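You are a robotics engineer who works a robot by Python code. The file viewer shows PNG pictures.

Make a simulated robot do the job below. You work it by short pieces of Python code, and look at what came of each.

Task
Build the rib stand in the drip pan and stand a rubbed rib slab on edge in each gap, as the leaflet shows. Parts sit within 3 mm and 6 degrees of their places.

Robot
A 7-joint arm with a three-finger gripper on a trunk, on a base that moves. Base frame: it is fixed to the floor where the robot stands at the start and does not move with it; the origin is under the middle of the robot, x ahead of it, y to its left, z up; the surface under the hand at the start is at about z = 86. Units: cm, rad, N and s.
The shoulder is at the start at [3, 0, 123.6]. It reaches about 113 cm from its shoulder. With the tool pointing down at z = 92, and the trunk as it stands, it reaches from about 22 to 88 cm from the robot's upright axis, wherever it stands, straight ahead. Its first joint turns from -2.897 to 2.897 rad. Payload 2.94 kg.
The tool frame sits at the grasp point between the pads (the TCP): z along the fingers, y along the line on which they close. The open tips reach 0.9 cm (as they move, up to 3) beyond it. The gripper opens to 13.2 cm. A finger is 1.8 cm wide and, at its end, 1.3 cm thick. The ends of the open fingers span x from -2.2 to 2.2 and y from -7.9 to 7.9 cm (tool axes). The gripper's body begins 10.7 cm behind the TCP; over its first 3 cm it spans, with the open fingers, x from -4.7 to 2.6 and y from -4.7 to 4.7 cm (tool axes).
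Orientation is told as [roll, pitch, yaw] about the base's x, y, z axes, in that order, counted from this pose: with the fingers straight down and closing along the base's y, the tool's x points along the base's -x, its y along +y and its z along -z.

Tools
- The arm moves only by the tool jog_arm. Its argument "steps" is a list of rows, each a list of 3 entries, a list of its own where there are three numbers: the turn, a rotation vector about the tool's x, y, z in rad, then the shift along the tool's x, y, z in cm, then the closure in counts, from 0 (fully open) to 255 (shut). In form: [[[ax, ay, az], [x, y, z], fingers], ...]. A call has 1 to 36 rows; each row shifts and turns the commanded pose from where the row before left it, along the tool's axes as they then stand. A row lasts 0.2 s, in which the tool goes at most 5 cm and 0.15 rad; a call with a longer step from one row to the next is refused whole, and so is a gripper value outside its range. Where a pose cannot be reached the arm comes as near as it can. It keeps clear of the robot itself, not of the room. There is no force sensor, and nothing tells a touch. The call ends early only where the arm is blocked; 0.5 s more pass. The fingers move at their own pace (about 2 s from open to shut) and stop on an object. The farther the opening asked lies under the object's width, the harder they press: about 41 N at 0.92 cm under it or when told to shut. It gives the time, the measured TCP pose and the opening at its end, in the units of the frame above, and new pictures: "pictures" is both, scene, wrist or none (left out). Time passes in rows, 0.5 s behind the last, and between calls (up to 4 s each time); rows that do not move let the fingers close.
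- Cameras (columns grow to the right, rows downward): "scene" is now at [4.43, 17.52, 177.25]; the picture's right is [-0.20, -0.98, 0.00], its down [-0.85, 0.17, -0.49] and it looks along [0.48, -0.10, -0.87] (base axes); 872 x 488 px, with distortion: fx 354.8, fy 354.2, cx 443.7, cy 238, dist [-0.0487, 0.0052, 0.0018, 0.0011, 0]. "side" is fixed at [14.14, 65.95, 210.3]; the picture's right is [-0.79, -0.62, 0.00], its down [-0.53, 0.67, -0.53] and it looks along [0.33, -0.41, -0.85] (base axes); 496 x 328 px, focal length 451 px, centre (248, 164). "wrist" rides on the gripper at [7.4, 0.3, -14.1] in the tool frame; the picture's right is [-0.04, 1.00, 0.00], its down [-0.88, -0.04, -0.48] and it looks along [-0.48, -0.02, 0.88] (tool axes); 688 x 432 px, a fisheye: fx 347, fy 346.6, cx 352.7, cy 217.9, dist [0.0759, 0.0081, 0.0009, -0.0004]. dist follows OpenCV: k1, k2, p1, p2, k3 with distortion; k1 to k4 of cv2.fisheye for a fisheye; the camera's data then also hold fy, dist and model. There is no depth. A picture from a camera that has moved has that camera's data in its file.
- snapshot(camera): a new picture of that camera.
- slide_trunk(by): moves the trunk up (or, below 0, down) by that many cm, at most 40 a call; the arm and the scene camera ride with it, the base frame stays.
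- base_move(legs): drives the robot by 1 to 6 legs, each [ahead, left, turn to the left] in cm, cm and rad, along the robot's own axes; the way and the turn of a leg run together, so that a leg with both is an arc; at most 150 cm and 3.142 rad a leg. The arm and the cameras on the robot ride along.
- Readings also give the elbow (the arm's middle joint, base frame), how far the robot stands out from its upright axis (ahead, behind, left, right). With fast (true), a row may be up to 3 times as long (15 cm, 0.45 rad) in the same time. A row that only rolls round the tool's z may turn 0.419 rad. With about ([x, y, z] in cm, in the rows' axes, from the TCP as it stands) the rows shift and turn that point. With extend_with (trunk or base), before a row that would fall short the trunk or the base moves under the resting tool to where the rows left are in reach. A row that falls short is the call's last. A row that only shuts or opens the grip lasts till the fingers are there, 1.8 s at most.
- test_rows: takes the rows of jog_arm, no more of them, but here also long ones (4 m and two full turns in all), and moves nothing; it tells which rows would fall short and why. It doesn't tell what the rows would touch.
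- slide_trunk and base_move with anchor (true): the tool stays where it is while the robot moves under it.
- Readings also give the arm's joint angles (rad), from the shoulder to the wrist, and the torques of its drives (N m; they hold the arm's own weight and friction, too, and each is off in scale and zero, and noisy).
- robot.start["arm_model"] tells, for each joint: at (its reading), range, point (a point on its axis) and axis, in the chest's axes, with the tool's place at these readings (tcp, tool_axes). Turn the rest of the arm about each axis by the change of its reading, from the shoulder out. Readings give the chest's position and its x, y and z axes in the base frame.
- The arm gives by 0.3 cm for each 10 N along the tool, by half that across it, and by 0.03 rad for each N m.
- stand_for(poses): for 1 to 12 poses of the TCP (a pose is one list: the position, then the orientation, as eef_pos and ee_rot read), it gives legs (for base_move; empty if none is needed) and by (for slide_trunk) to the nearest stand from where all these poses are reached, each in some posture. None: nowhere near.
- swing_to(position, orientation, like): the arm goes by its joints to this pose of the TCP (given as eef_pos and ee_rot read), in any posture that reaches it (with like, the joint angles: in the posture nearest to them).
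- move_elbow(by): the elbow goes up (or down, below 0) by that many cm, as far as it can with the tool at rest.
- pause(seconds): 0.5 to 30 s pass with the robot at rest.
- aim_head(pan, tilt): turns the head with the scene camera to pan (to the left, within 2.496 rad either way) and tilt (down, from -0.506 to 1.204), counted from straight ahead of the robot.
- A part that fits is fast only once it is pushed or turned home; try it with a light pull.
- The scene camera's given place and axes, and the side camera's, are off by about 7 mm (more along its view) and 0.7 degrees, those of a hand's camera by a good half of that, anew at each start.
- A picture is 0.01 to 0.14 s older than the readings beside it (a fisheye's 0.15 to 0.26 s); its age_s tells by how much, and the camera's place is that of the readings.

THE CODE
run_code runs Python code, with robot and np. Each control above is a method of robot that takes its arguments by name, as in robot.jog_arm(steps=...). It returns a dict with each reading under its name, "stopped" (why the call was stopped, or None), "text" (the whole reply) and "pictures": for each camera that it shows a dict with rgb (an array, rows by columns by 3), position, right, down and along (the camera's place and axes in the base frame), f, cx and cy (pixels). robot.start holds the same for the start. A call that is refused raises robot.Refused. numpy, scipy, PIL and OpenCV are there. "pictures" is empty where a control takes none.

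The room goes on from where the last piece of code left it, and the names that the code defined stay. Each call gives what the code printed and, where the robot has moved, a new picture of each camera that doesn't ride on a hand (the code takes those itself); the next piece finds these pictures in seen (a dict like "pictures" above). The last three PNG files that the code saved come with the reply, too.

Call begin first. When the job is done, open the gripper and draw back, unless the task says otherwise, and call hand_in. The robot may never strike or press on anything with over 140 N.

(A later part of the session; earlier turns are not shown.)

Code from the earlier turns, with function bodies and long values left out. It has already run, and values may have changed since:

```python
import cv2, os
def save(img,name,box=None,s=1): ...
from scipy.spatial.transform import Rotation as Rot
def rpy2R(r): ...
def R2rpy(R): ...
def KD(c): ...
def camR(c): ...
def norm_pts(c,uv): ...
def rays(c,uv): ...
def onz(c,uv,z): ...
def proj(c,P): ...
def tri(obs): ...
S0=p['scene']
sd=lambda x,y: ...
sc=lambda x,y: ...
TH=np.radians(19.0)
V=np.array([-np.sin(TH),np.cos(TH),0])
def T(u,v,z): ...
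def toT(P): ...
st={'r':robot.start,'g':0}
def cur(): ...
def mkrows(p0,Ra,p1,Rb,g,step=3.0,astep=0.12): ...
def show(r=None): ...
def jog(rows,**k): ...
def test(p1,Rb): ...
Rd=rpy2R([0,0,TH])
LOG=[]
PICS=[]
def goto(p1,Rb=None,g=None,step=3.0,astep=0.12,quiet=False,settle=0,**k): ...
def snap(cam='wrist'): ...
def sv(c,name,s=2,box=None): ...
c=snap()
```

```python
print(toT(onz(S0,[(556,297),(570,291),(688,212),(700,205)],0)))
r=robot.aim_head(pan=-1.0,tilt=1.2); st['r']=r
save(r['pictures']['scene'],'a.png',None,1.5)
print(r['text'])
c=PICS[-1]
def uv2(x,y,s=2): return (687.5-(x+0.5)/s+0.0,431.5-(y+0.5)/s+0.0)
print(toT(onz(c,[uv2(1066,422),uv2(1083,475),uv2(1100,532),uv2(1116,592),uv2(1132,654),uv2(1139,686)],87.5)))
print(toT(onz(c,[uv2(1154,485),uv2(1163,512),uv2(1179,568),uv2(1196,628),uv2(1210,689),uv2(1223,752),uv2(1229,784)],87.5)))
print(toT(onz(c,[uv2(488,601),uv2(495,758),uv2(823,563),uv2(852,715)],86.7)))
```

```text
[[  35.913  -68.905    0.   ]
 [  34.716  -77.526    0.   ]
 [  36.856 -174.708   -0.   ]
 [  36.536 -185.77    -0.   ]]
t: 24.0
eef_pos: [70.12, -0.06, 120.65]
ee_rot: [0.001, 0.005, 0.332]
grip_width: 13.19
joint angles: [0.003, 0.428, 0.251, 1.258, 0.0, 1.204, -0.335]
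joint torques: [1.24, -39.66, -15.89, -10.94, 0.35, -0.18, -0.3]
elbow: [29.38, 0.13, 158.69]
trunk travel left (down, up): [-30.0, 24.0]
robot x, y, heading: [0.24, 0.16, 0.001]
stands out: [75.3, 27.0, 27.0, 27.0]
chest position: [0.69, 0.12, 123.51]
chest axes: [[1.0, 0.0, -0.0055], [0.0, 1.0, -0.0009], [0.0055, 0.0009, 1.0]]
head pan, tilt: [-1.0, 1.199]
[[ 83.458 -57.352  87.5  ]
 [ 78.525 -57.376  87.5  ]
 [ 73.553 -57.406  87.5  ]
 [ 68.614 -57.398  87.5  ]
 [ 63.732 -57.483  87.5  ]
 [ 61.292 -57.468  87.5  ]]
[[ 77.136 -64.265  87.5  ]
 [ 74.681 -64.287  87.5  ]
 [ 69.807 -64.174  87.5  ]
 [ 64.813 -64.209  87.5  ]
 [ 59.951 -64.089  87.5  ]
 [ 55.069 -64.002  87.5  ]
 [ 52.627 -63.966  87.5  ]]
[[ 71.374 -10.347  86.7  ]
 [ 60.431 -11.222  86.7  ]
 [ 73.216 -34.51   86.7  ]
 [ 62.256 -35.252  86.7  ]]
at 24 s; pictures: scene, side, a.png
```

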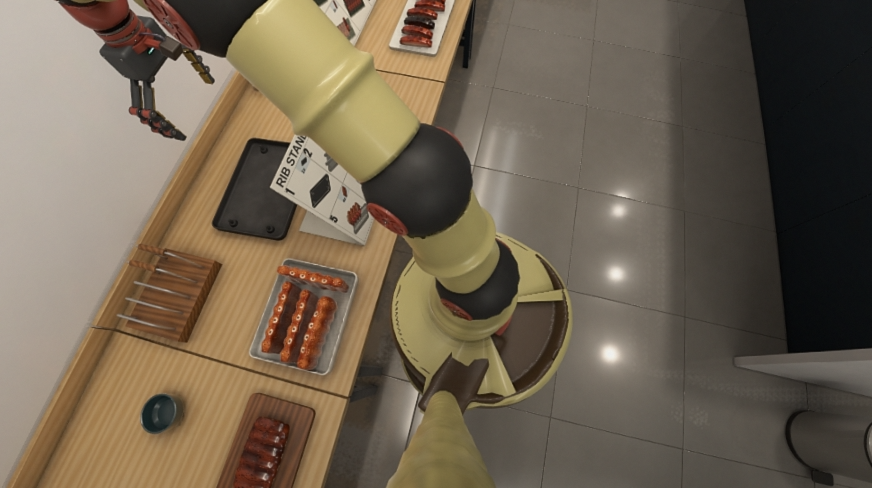

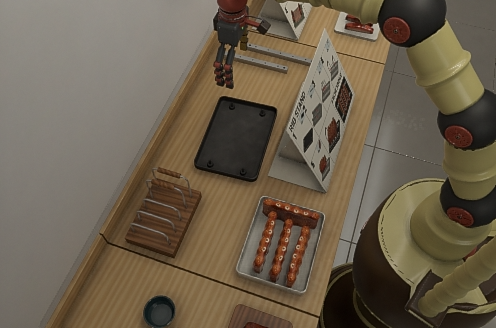

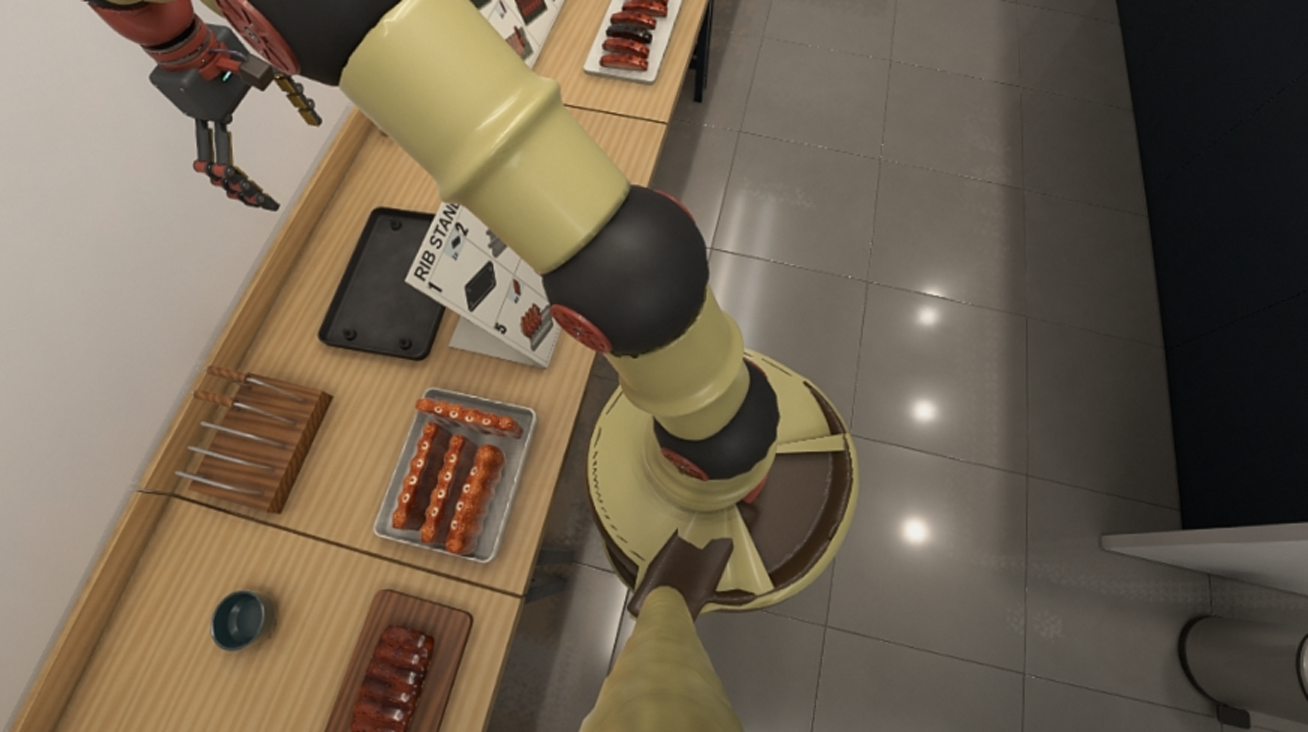

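```python
d=-40*V
r=robot.base_move(legs=[[d[0],d[1],0]]); st['r']=r; print(r['text']); st['cmd']=cur()
r=robot.aim_head(pan=0.45,tilt=0.95); st['r']=r
def grip(g,n=1):
    st['g']=g; r=jog([[[0,0,0],[0,0,0],int(g)]]*n); return r['grip_width']
ims=[]
for g in [100,150,180,210,235,255]:
    print(g,grip(g),grip(g))
    if g in(150,210,235,255): ims.append(np.rot90(snap()['rgb'],2))
save(np.vstack([np.hstack(ims[:2]),np.hstack(ims[2:])]),'a.png')
show()
```

```text
t: 27.1
eef_pos: [83.08, -37.54, 120.62]
ee_rot: [0.002, 0.003, 0.331]
grip_width: 13.19
joint angles: [0.003, 0.426, 0.251, 1.258, 0.0, 1.204, -0.335]
joint torques: [1.1, -39.62, -15.61, -10.76, 0.32, -0.21, -0.2]
elbow: [42.38, -37.51, 158.84]
trunk travel left (down, up): [-30.0, 24.0]
robot x, y, heading: [12.49, -37.19, 0.002]
stands out: [75.3, 29.2, 27.0, 27.0]
chest position: [13.36, -37.11, 123.55]
chest axes: [[1.0, -0.0019, -0.0055], [0.0019, 1.0, -0.0008], [0.0055, 0.0008, 1.0]]
head pan, tilt: [-1.0, 1.199]
100 8.0 8.0
150 5.42 5.42
180 3.87 3.87
210 2.29 2.29
235 1.01 1.01
255 0.0 0.0
t 37.1 pos [83.06, -37.38, 120.75] T [ 66.365 -62.385 120.75 ] rot [-0.002, 0.006, 0.33] w 0.0 stop None
   q [0.002, 0.428, 0.25, 1.257, -0.003, 1.206, -0.332] tq [1.73, -39.86, -15.73, -11.35, 0.26, -0.2, -0.25] elbow [42.46, -37.3, 158.99]
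at 37 s; pictures: scene, side, a.png
```

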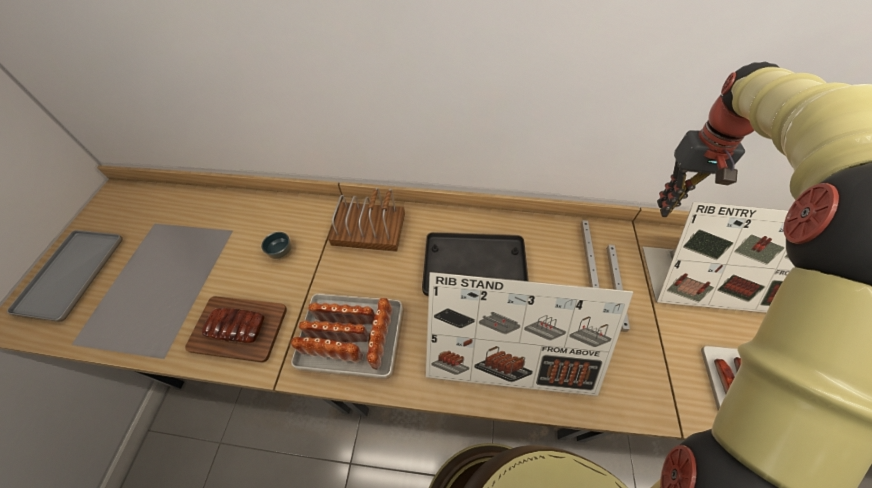

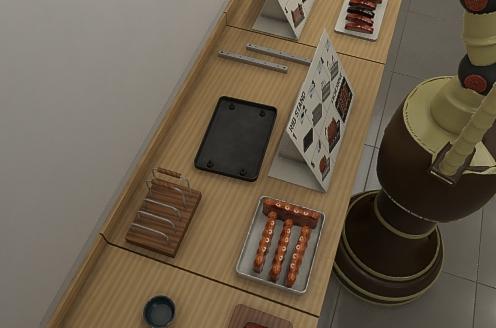

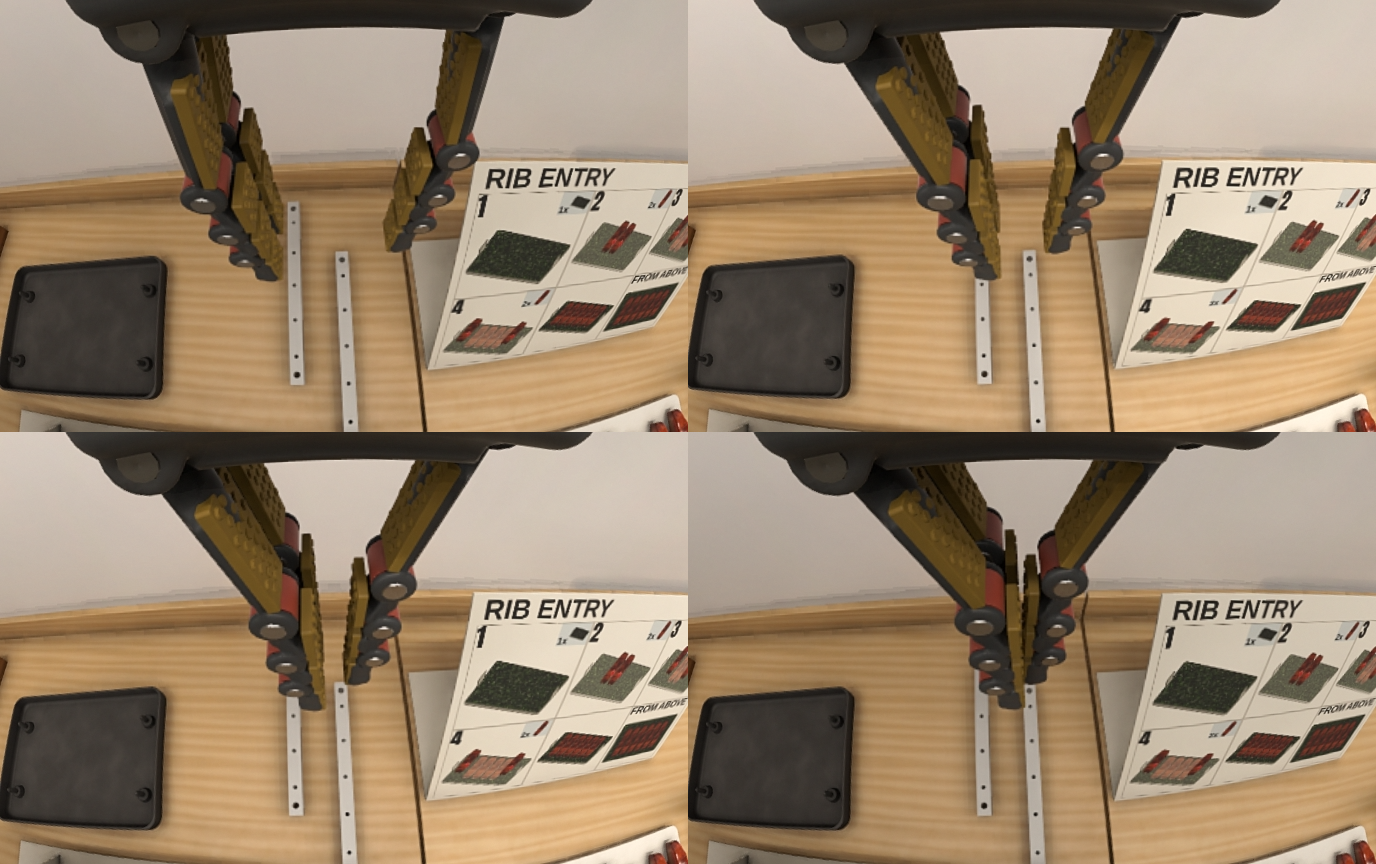

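```python
grip(0)
def RY(deg,pitch=0,roll=0): return rpy2R([roll,pitch,TH+np.radians(deg)])
CAL=[]
def view(u,v,z,deg,pitch=0,roll=0):
    goto(T(u,v,z),RY(deg,pitch,roll),settle=3); c=snap(); CAL.append(c); return c
view(66,-56,112,0)
view(67,-57,100,0,0.1)
view(68,-57,96,0,0.2)
view(68,-52,102,-45,0.1)
view(68,-52,100,-90,0.1)
view(68,-46,108,-135,0.1)
view(68,-46,108,-45,0.1)
view(68,-52,104,45,0.2)
view(68,-52,104,90,0.3)
def sheet(cs,name,nc=2):
    ims=[np.rot90(c['rgb'],2) for c in cs]
    while len(ims)%nc: ims.append(ims[0]*0)
    save(np.vstack([np.hstack(ims[i:i+nc]) for i in range(0,len(ims),nc)]),name)
sheet(CAL,'a.png',3)
```

```text
T [ 65.844 -55.85  112.07 ] err [-0.156  0.15   0.07 ] rerr [ 0.     0.003 -0.004] w 13.18 tq [1.78, -37.86, -15.66, -10.71, 0.37, -0.12, -0.32] chest 123.64
T [ 67.041 -56.981 100.   ] err [0.041 0.019 0.   ] rerr [-0.004  0.001 -0.002] w 13.18 tq [0.97, -43.98, -15.59, -9.79, 0.3, -0.14, -0.31] chest 123.52
T [ 67.984 -56.946  95.96 ] err [-0.016  0.054 -0.04 ] rerr [-0.003 -0.002 -0.003] w 13.18 tq [1.05, -47.15, -15.84, -9.52, 0.23, 0.13, -0.25] chest 123.52
T [ 67.951 -52.006 102.07 ] err [-0.049 -0.006  0.07 ] rerr [-0.    -0.001 -0.001] w 13.18 tq [0.72, -43.06, -15.64, -9.55, 0.38, -0.18, -0.24] chest 123.52
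T [ 68.028 -51.874 100.07 ] err [0.028 0.126 0.07 ] rerr [-0.003  0.001 -0.004] w 13.18 tq [1.03, -42.09, -16.71, -10.14, 0.38, -0.27, -0.36] chest 123.46
T [ 68.027 -45.856 108.04 ] err [0.027 0.144 0.04 ] rerr [-0.006  0.004 -0.001] w 13.18 tq [0.66, -39.77, -15.45, -9.71, 0.41, -0.45, -0.29] chest 123.46
T [ 68.002 -45.837 108.05 ] err [0.002 0.163 0.05 ] rerr [-0.001  0.003 -0.001] w 13.18 tq [1.56, -41.75, -15.83, -10.04, 0.41, -0.22, -0.29] chest 123.66
T [ 67.917 -51.92  103.94 ] err [-0.083  0.08  -0.06 ] rerr [0.003 0.001 0.003] w 13.18 tq [1.34, -42.25, -16.62, -9.73, 0.05, 0.15, -0.27] chest 123.66
T [ 67.905 -51.863 103.94 ] err [-0.095  0.137 -0.06 ] rerr [ 0.001 -0.    -0.002] w 13.18 tq [1.16, -40.08, -15.31, -9.8, -0.14, -0.05, -0.28] chest 123.66
at 60 s; pictures: scene, side
```

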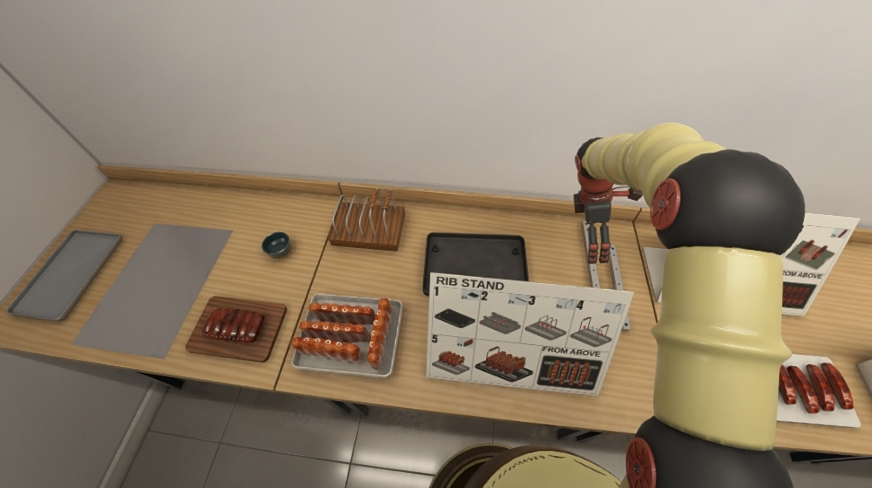

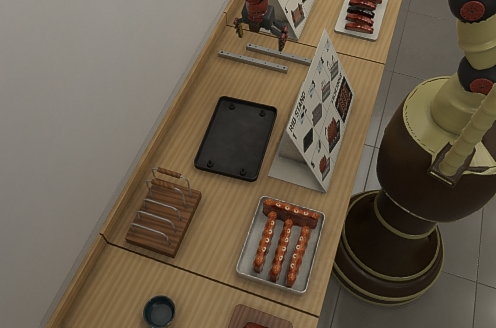

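```python
view(68,-34,100,90,0.2)
view(68,-24,100,90,0.3)
view(68,-23,102,0,0.25)
view(68,-23,100,-90,0.2)
view(68,-13,98,-90,0.1)
sheet(CAL[:4],'a.png');sheet(CAL[4:10],'b.png');sheet(CAL[10:],'c.png')
```

```text
T [ 68.093 -34.086 100.03 ] err [ 0.093 -0.086  0.03 ] rerr [-0.003 -0.002 -0.001] w 13.18 tq [1.02, -41.43, -15.8, -9.24, 0.04, 0.08, -0.35] chest 123.5
T [ 68.179 -24.036 100.03 ] err [ 0.179 -0.036  0.03 ] rerr [-0.001  0.001 -0.003] w 13.18 tq [2.15, -44.65, -16.21, -9.74, -0.13, 0.06, -0.27] chest 123.58
T [ 67.978 -22.962 101.95 ] err [-0.022  0.038 -0.05 ] rerr [ 0.004  0.004 -0.001] w 13.18 tq [0.91, -47.13, -16.48, -9.35, 0.41, 0.15, -0.23] chest 123.48
T [ 68.008 -23.058 100.09 ] err [ 0.008 -0.058  0.09 ] rerr [-0.001  0.002 -0.003] w 13.18 tq [1.15, -42.63, -16.07, -10.14, 0.37, -0.32, -0.27] chest 123.48
T [ 67.971 -13.029  98.05 ] err [-0.029 -0.029  0.05 ] rerr [ 0.001  0.001 -0.009] w 13.18 tq [0.45, -45.2, -16.21, -10.05, 0.43, -0.29, -0.27] chest 123.46
at 74 s; pictures: scene, side, a.png, b.png, c.png
```

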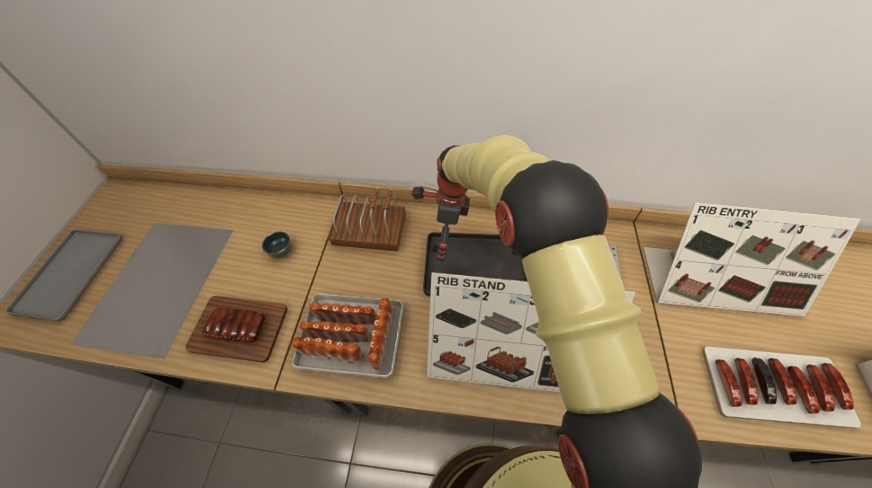

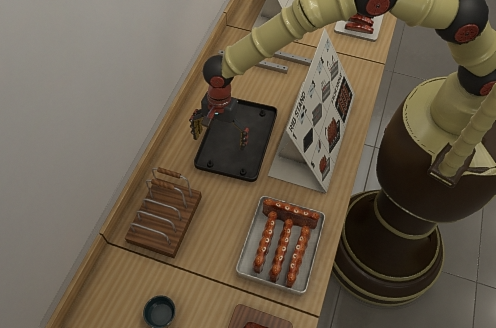

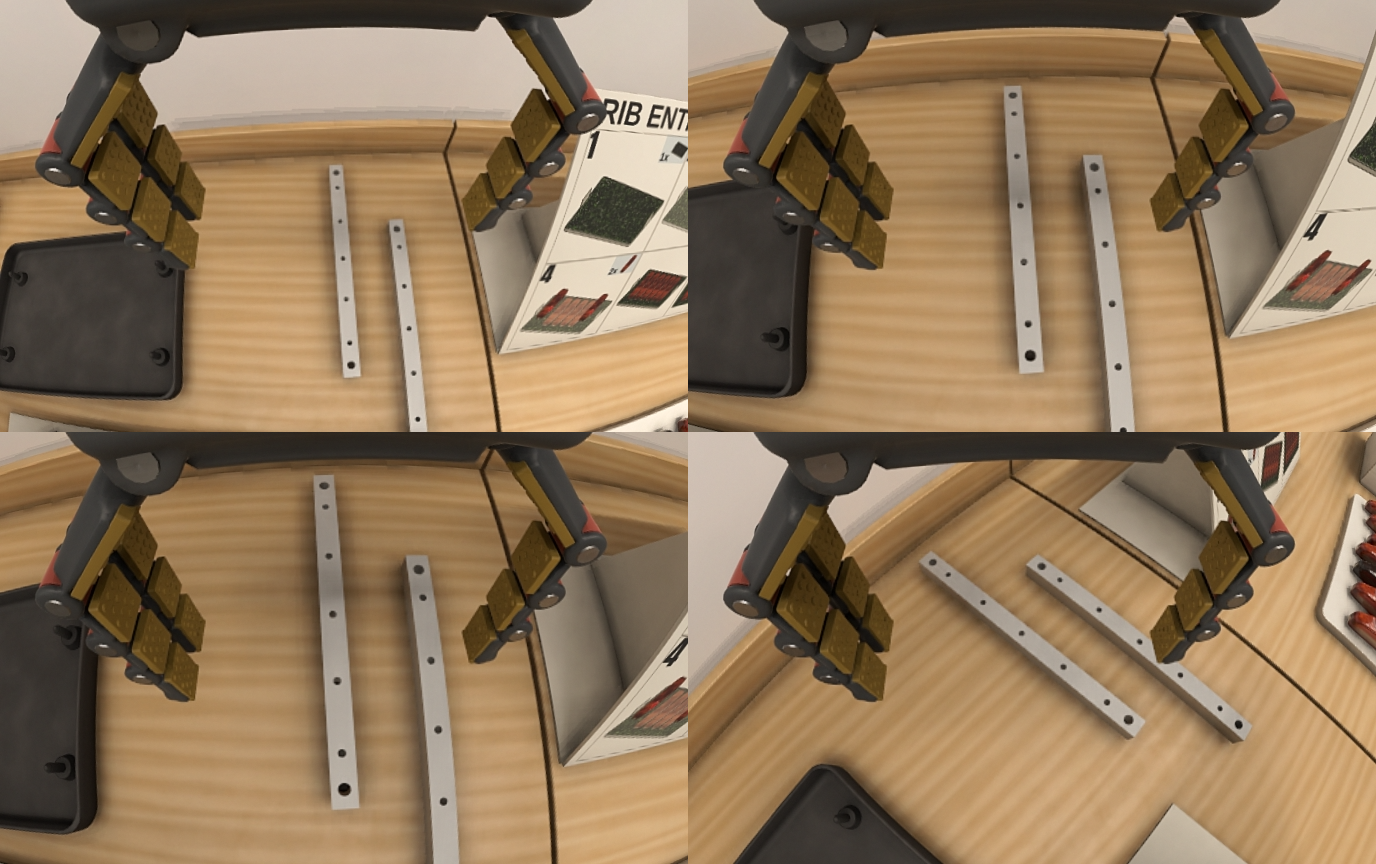

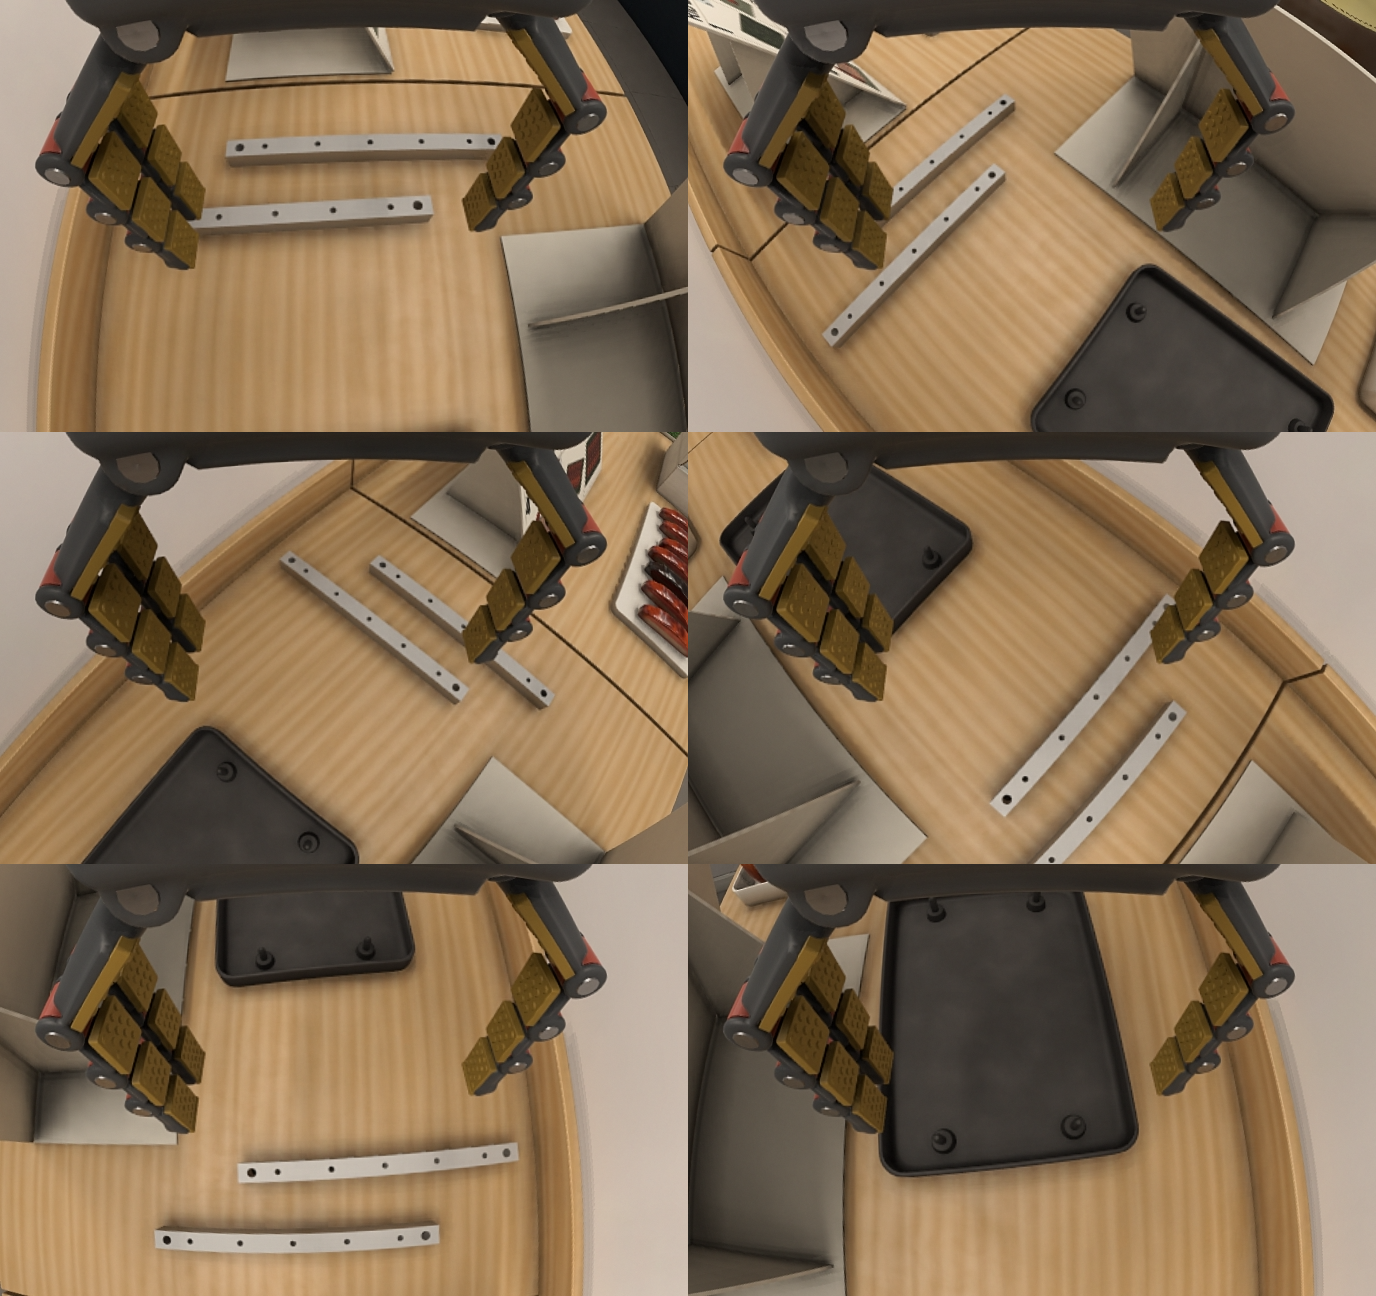

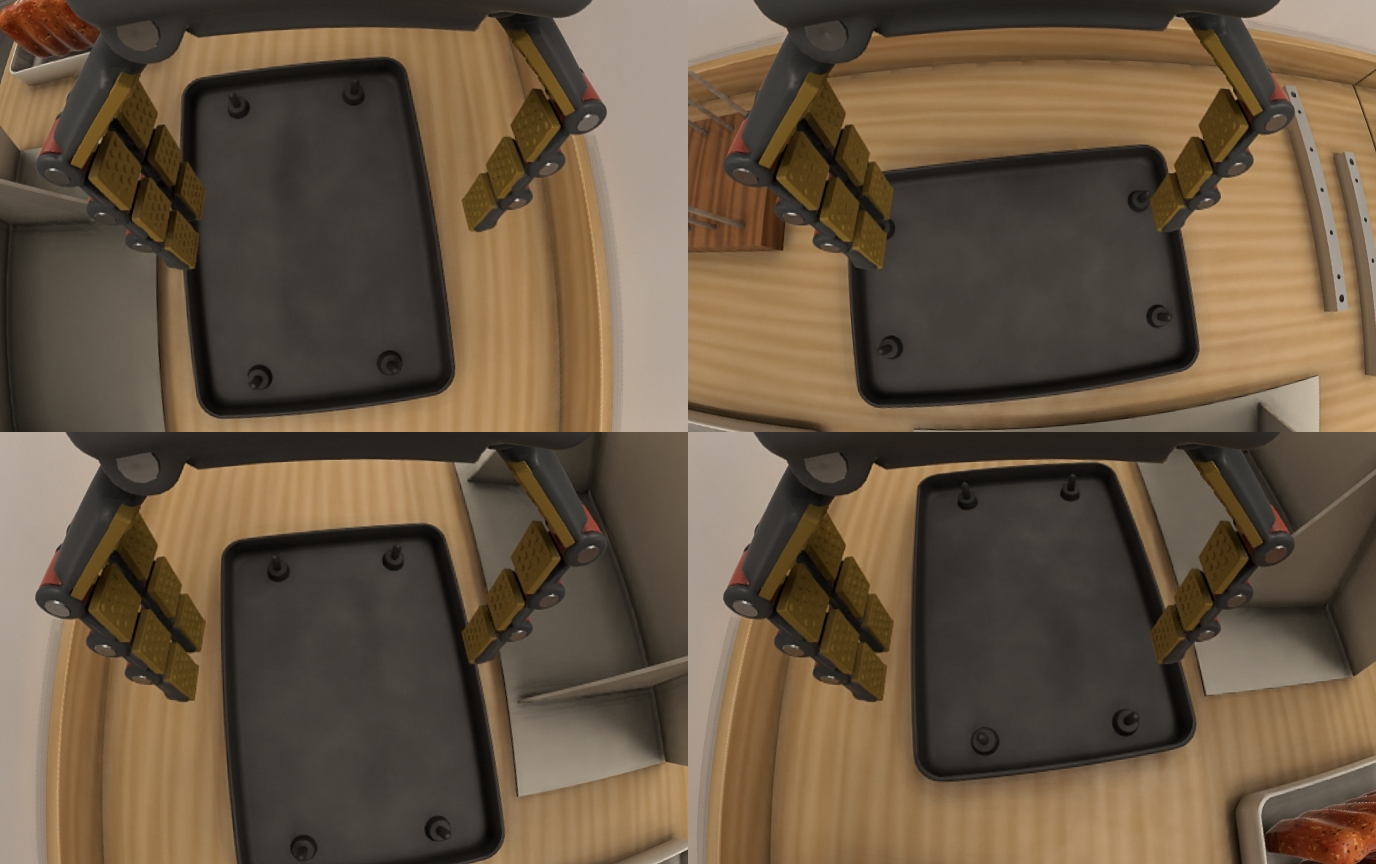

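```python
from scipy.optimize import least_squares
from scipy import ndimage as ndi
ms=[];mr=[]
for c in CAL:
    pt,Rt=c['tool']; ms.append(Rt.T@(c['position']-pt)); mr.append(Rot.from_matrix(Rt.T@camR(c)).as_rotvec())
print(np.mean(ms,0),np.std(ms,0),np.std(mr,0))
M0=(np.mean(ms,0),Rot.from_rotvec(np.mean(mr,0)).as_matrix())
def holes(c):
    im=c['rgb'].astype(np.float32); g=im.mean(2)
    bg=cv2.morphologyEx(g,cv2.MORPH_CLOSE,cv2.getStructuringElement(cv2.MORPH_ELLIPSE,(19,19)))
    d=bg-g
    lab,n=ndi.label(d>0.33*bg); out=[]
    for i,s in enumerate(ndi.find_objects(lab)):
        m=lab==i+1; a=m.sum()
        if a<4 or a>260: continue
        ring=ndi.binary_dilation(m,iterations=3)&~ndi.binary_dilation(m,iterations=1)
        col=np.median(im[ring],0)
        if col.mean()<95 or (col[0]-col[2])/col.mean()>0.22: continue
        mm=ndi.binary_dilation(m,iterations=2); b=np.median(g[ring]); dk=np.percentile(g[m],70)
        wt=np.clip((b-g-0.1*(b-dk))/(0.8*(b-dk)),0,1)*mm
        yy,xx=np.nonzero(wt); ww=wt[yy,xx]
        out.append([(xx*ww).sum()/ww.sum(),(yy*ww).sum()/ww.sum(),ww.sum()])
    return np.array(out).reshape(-1,3)
offs=np.array([-12.25,-9.8,-4.9,0,4.9,9.8,12.25])
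H0=np.array([T(73.5+o,-57.4,87.5) for o in offs]+[T(64.85+o,-64.15-o*0.012,87.5) for o in offs])
OBS=[]
for k,c in enumerate(CAL[:9]):
    h=holes(c); pr=proj(c,H0); es=[]
    for j,q in enumerate(pr):
        dd=np.linalg.norm(h[:,:2]-q,axis=1); i=dd.argmin()
        if dd[i]<14 and np.linalg.norm(pr-h[i,:2],axis=1).argmin()==j: OBS.append((k,j,h[i,:2])); es.append(h[i,:2]-q)
    print(k,len(h),len(es),np.mean(es,0) if es else None,np.std(es,0) if es else None)
```

```text
[  7.318   0.282 -14.032] [0.13  0.102 0.078] [0.001 0.002 0.002]
0 42 13 [ 1.14  -1.501] [1.05 1.13]
1 18 13 [ 0.598 -4.853] [1.535 1.718]
2 15 12 [ 2.111 -3.703] [1.638 1.504]
3 20 14 [-6.018 -2.302] [1.999 0.333]
4 15 12 [-8.968  5.051] [0.687 0.91 ]
5 21 12 [-4.196  7.236] [0.99  0.906]
6 16 13 [-3.961  0.285] [1.37  0.267]
7 13 12 [ 7.42  -1.175] [0.494 1.841]
8 16 14 [10.56   3.986] [0.978 0.885]
at 74 s; pictures: none, as the robot has not moved
```

```python
def mkcam(c,pt,Rt,M):
    d=dict(c); R=Rt@M[1]; d['position']=pt+Rt@M[0]; d['right'],d['down'],d['along']=R.T; return d
Mn=(np.array([7.35,0.29,-14.07]),M0[1])
def srcpose(c,src):
    if src=='cam':
        R=camR(c)@Mn[1].T; return c['position']-R@Mn[0],R
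    return c[src]
def BA(src,sp=0.07,sr=0.002,views=None,obs=None,P0=None,intr=False):
    views=views or CAL[:9]; obs=obs or OBS; P0=H0 if P0 is None else P0
    nv=len(views); npt=len(P0)
    byv=[([j for k,j,q in obs if k==i],np.array([q for k,j,q in obs if k==i])) for i in range(nv)]
    def un(x):
        M=(Mn[0]+x[:3],Rot.from_rotvec(x[3:6]).as_matrix()@Mn[1]); P=x[9:9+3*npt].reshape(-1,3); D=x[9+3*npt:].reshape(nv,6); return M,P,D
    def f(x):
        M,P,D=un(x); r=[]
        for i,c in enumerate(views):
            pt,Rt=srcpose(c,src); cc=mkcam(c,pt+D[i,:3],Rot.from_rotvec(D[i,3:]).as_matrix()@Rt,M)
            cc['f']=c['f']*(1+x[6]);cc['fy']=c['fy']*(1+x[6]);cc['cx']=c['cx']+x[7];cc['cy']=c['cy']+x[8]
            if len(byv[i][0]): r.append(((proj(cc,P[byv[i][0]])-byv[i][1])/0.25).ravel())
        r.append((D[:,:3]/sp).ravel());r.append((D[:,3:]/sr).ravel());r.append(x[:3]/0.5);r.append(x[3:6]/0.01)
        r.append(x[6:9]/(np.array([0.01,3,3]) if intr else np.array([1e-5,1e-3,1e-3])))
        return np.concatenate(r)
    x0=np.r_[np.zeros(9),P0.ravel(),np.zeros(6*nv)]
    s=least_squares(f,x0,loss='soft_l1',x_scale='jac'); M,P,D=un(s.x)
    cov=np.linalg.inv(s.jac.T@s.jac)
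    print(src,'cost',s.cost,'px',np.std(s.fun[:2*len(obs)])*0.25,'mount',s.x[:9],'sd',np.sqrt(np.diag(cov))[:9],'Dstd',D.std(0))
    return M,P,D
for src in ['tool','cam','cmd']:
    M,P,D=BA(src); print(toT(P)[[0,3,6,7,10,13]])
M,P,D=BA('cam',intr=True)
```

```text
tool cost 24.636264892061494 px 0.11597050522804218 mount [ 0.054  0.055  0.254  0.004  0.009  0.001  0.     0.    -0.   ] sd [0.1   0.073 0.375 0.002 0.002 0.007 0.    0.001 0.001] Dstd [0.068 0.039 0.057 0.001 0.001 0.001]
[[ 60.454 -57.401  87.499]
 [ 72.705 -57.19   87.446]
 [ 84.975 -56.965  87.403]
 [ 51.786 -63.983  87.544]
 [ 63.996 -64.043  87.464]
 [ 76.257 -64.078  87.423]]
cam cost 27.756435422657916 px 0.11852134594672613 mount [ 0.194  0.045 -0.13   0.003  0.009  0.003  0.     0.     0.   ] sd [0.102 0.077 0.385 0.002 0.002 0.007 0.    0.001 0.001] Dstd [0.084 0.049 0.076 0.001 0.001 0.001]
[[ 60.391 -57.482  87.694]
 [ 72.707 -57.302  87.641]
 [ 85.038 -57.108  87.596]
 [ 51.657 -64.081  87.733]
 [ 63.934 -64.173  87.649]
 [ 76.263 -64.238  87.611]]
cmd cost 27.380997018752907 px 0.11928908247011379 mount [ 0.13   0.087 -0.105  0.002  0.006  0.004 -0.     0.    -0.   ] sd [0.098 0.075 0.383 0.002 0.002 0.007 0.    0.001 0.001] Dstd [0.066 0.04  0.039 0.001 0.001 0.002]
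[[ 60.545 -57.386  88.039]
 [ 72.714 -57.199  88.039]
 [ 84.885 -56.999  88.048]
 [ 51.913 -63.912  88.047]
 [ 64.05  -63.989  88.017]
 [ 76.223 -64.044  88.021]]
cam cost 27.62447851703483 px 0.1188039210054523 mount [ 0.171  0.064 -0.134  0.002  0.007  0.002  0.001  0.7    0.688] sd [0.134 0.09  0.392 0.004 0.004 0.007 0.007 1.645 1.992] Dstd [0.083 0.05  0.076 0.001 0.001 0.001]
at 74 s; pictures: none, as the robot has not moved
```

```python
n0=len(CAL)
view(68,-30,104,-90,-0.3)
view(68,-42,99,-90,-0.55)
view(68,-52,100,-90,-0.1)
view(68,-55,102,0,0.1,-0.55)
view(68,-55,108,0,0.1,0)
view(68,-30,118,0,0.1,0)
view(68,-55,120,0,0.1,0)
view(68,-70,120,0,0.1,0)
view(68,-50,112,0,0.1,0.45)
view(68,-50,108,90,0.2,0)
view(68,-58,100,90,0.75,0)
view(68,-55,104,90,0.4,0)
sheet(CAL[n0:n0+6],'a.png');sheet(CAL[n0+6:],'b.png')
```

```text
T [ 67.957 -29.872 103.81 ] err [-0.043  0.128 -0.19 ] rerr [-0.003  0.004 -0.005] w 13.18 tq [1.42, -43.18, -15.8, -9.77, -0.33, 0.02, -0.21] chest 123.47
T [ 68.093 -42.008  98.79 ] err [ 0.093 -0.008 -0.21 ] rerr [ 0.     0.002 -0.002] w 13.18 tq [1.22, -42.64, -16.12, -9.13, -0.33, 0.31, -0.27] chest 123.48
T [ 67.967 -51.959  99.97 ] err [-0.033  0.041 -0.03 ] rerr [-0.001 -0.005 -0.003] w 13.18 tq [0.49, -42.25, -15.78, -9.69, 0.09, -0.31, -0.2] chest 123.45
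T [ 67.87  -55.066 101.93 ] err [-0.13  -0.066 -0.07 ] rerr [ 0.001  0.004 -0.005] w 13.18 tq [0.86, -44.04, -15.29, -9.0, -0.51, 0.2, -0.3] chest 123.48
T [ 68.089 -54.951 108.05 ] err [0.089 0.049 0.05 ] rerr [-0.004  0.005 -0.   ] w 13.18 tq [1.98, -44.02, -15.87, -10.24, 0.17, -0.11, -0.36] chest 123.54
T [ 67.987 -30.062 118.05 ] err [-0.013 -0.062  0.05 ] rerr [-0.004  0.005 -0.   ] w 13.18 tq [0.8, -41.16, -15.67, -10.29, 0.42, -0.05, -0.23] chest 123.4
T [ 67.969 -54.995 119.98 ] err [-0.031  0.005 -0.02 ] rerr [-0.004  0.005 -0.   ] w 13.18 tq [2.1, -41.45, -16.12, -10.93, 0.16, -0.1, -0.35] chest 123.4
T [ 67.918 -70.101 120.   ] err [-0.082 -0.101  0.   ] rerr [-0.002  0.005 -0.   ] w 13.18 tq [1.29, -45.76, -16.11, -10.74, 0.21, -0.08, -0.3] chest 123.53
T [ 68.041 -49.869 112.17 ] err [0.041 0.131 0.17 ] rerr [-0.     0.002  0.   ] w 13.18 tq [1.37, -42.99, -16.53, -10.42, 0.87, 0.39, -0.23] chest 124.19
T [ 67.92  -50.007 108.07 ] err [-0.08  -0.007  0.07 ] rerr [ 0.001  0.003 -0.001] w 13.18 tq [1.0, -40.89, -16.15, -9.73, -0.17, -0.23, -0.24] chest 124.07
T [ 67.844 -58.029  99.99 ] err [-0.156 -0.029 -0.01 ] rerr [-0.001  0.003 -0.005] w 13.18 tq [1.02, -41.83, -15.15, -9.54, -0.58, 0.64, -0.34] chest 124.08
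T [ 67.889 -55.073 104.03 ] err [-0.111 -0.073  0.03 ] rerr [ 0.002  0.001 -0.001] w 13.18 tq [1.86, -41.86, -14.93, -9.24, -0.17, -0.08, -0.29] chest 124.07
at 102 s; pictures: scene, side, a.png, b.png
```

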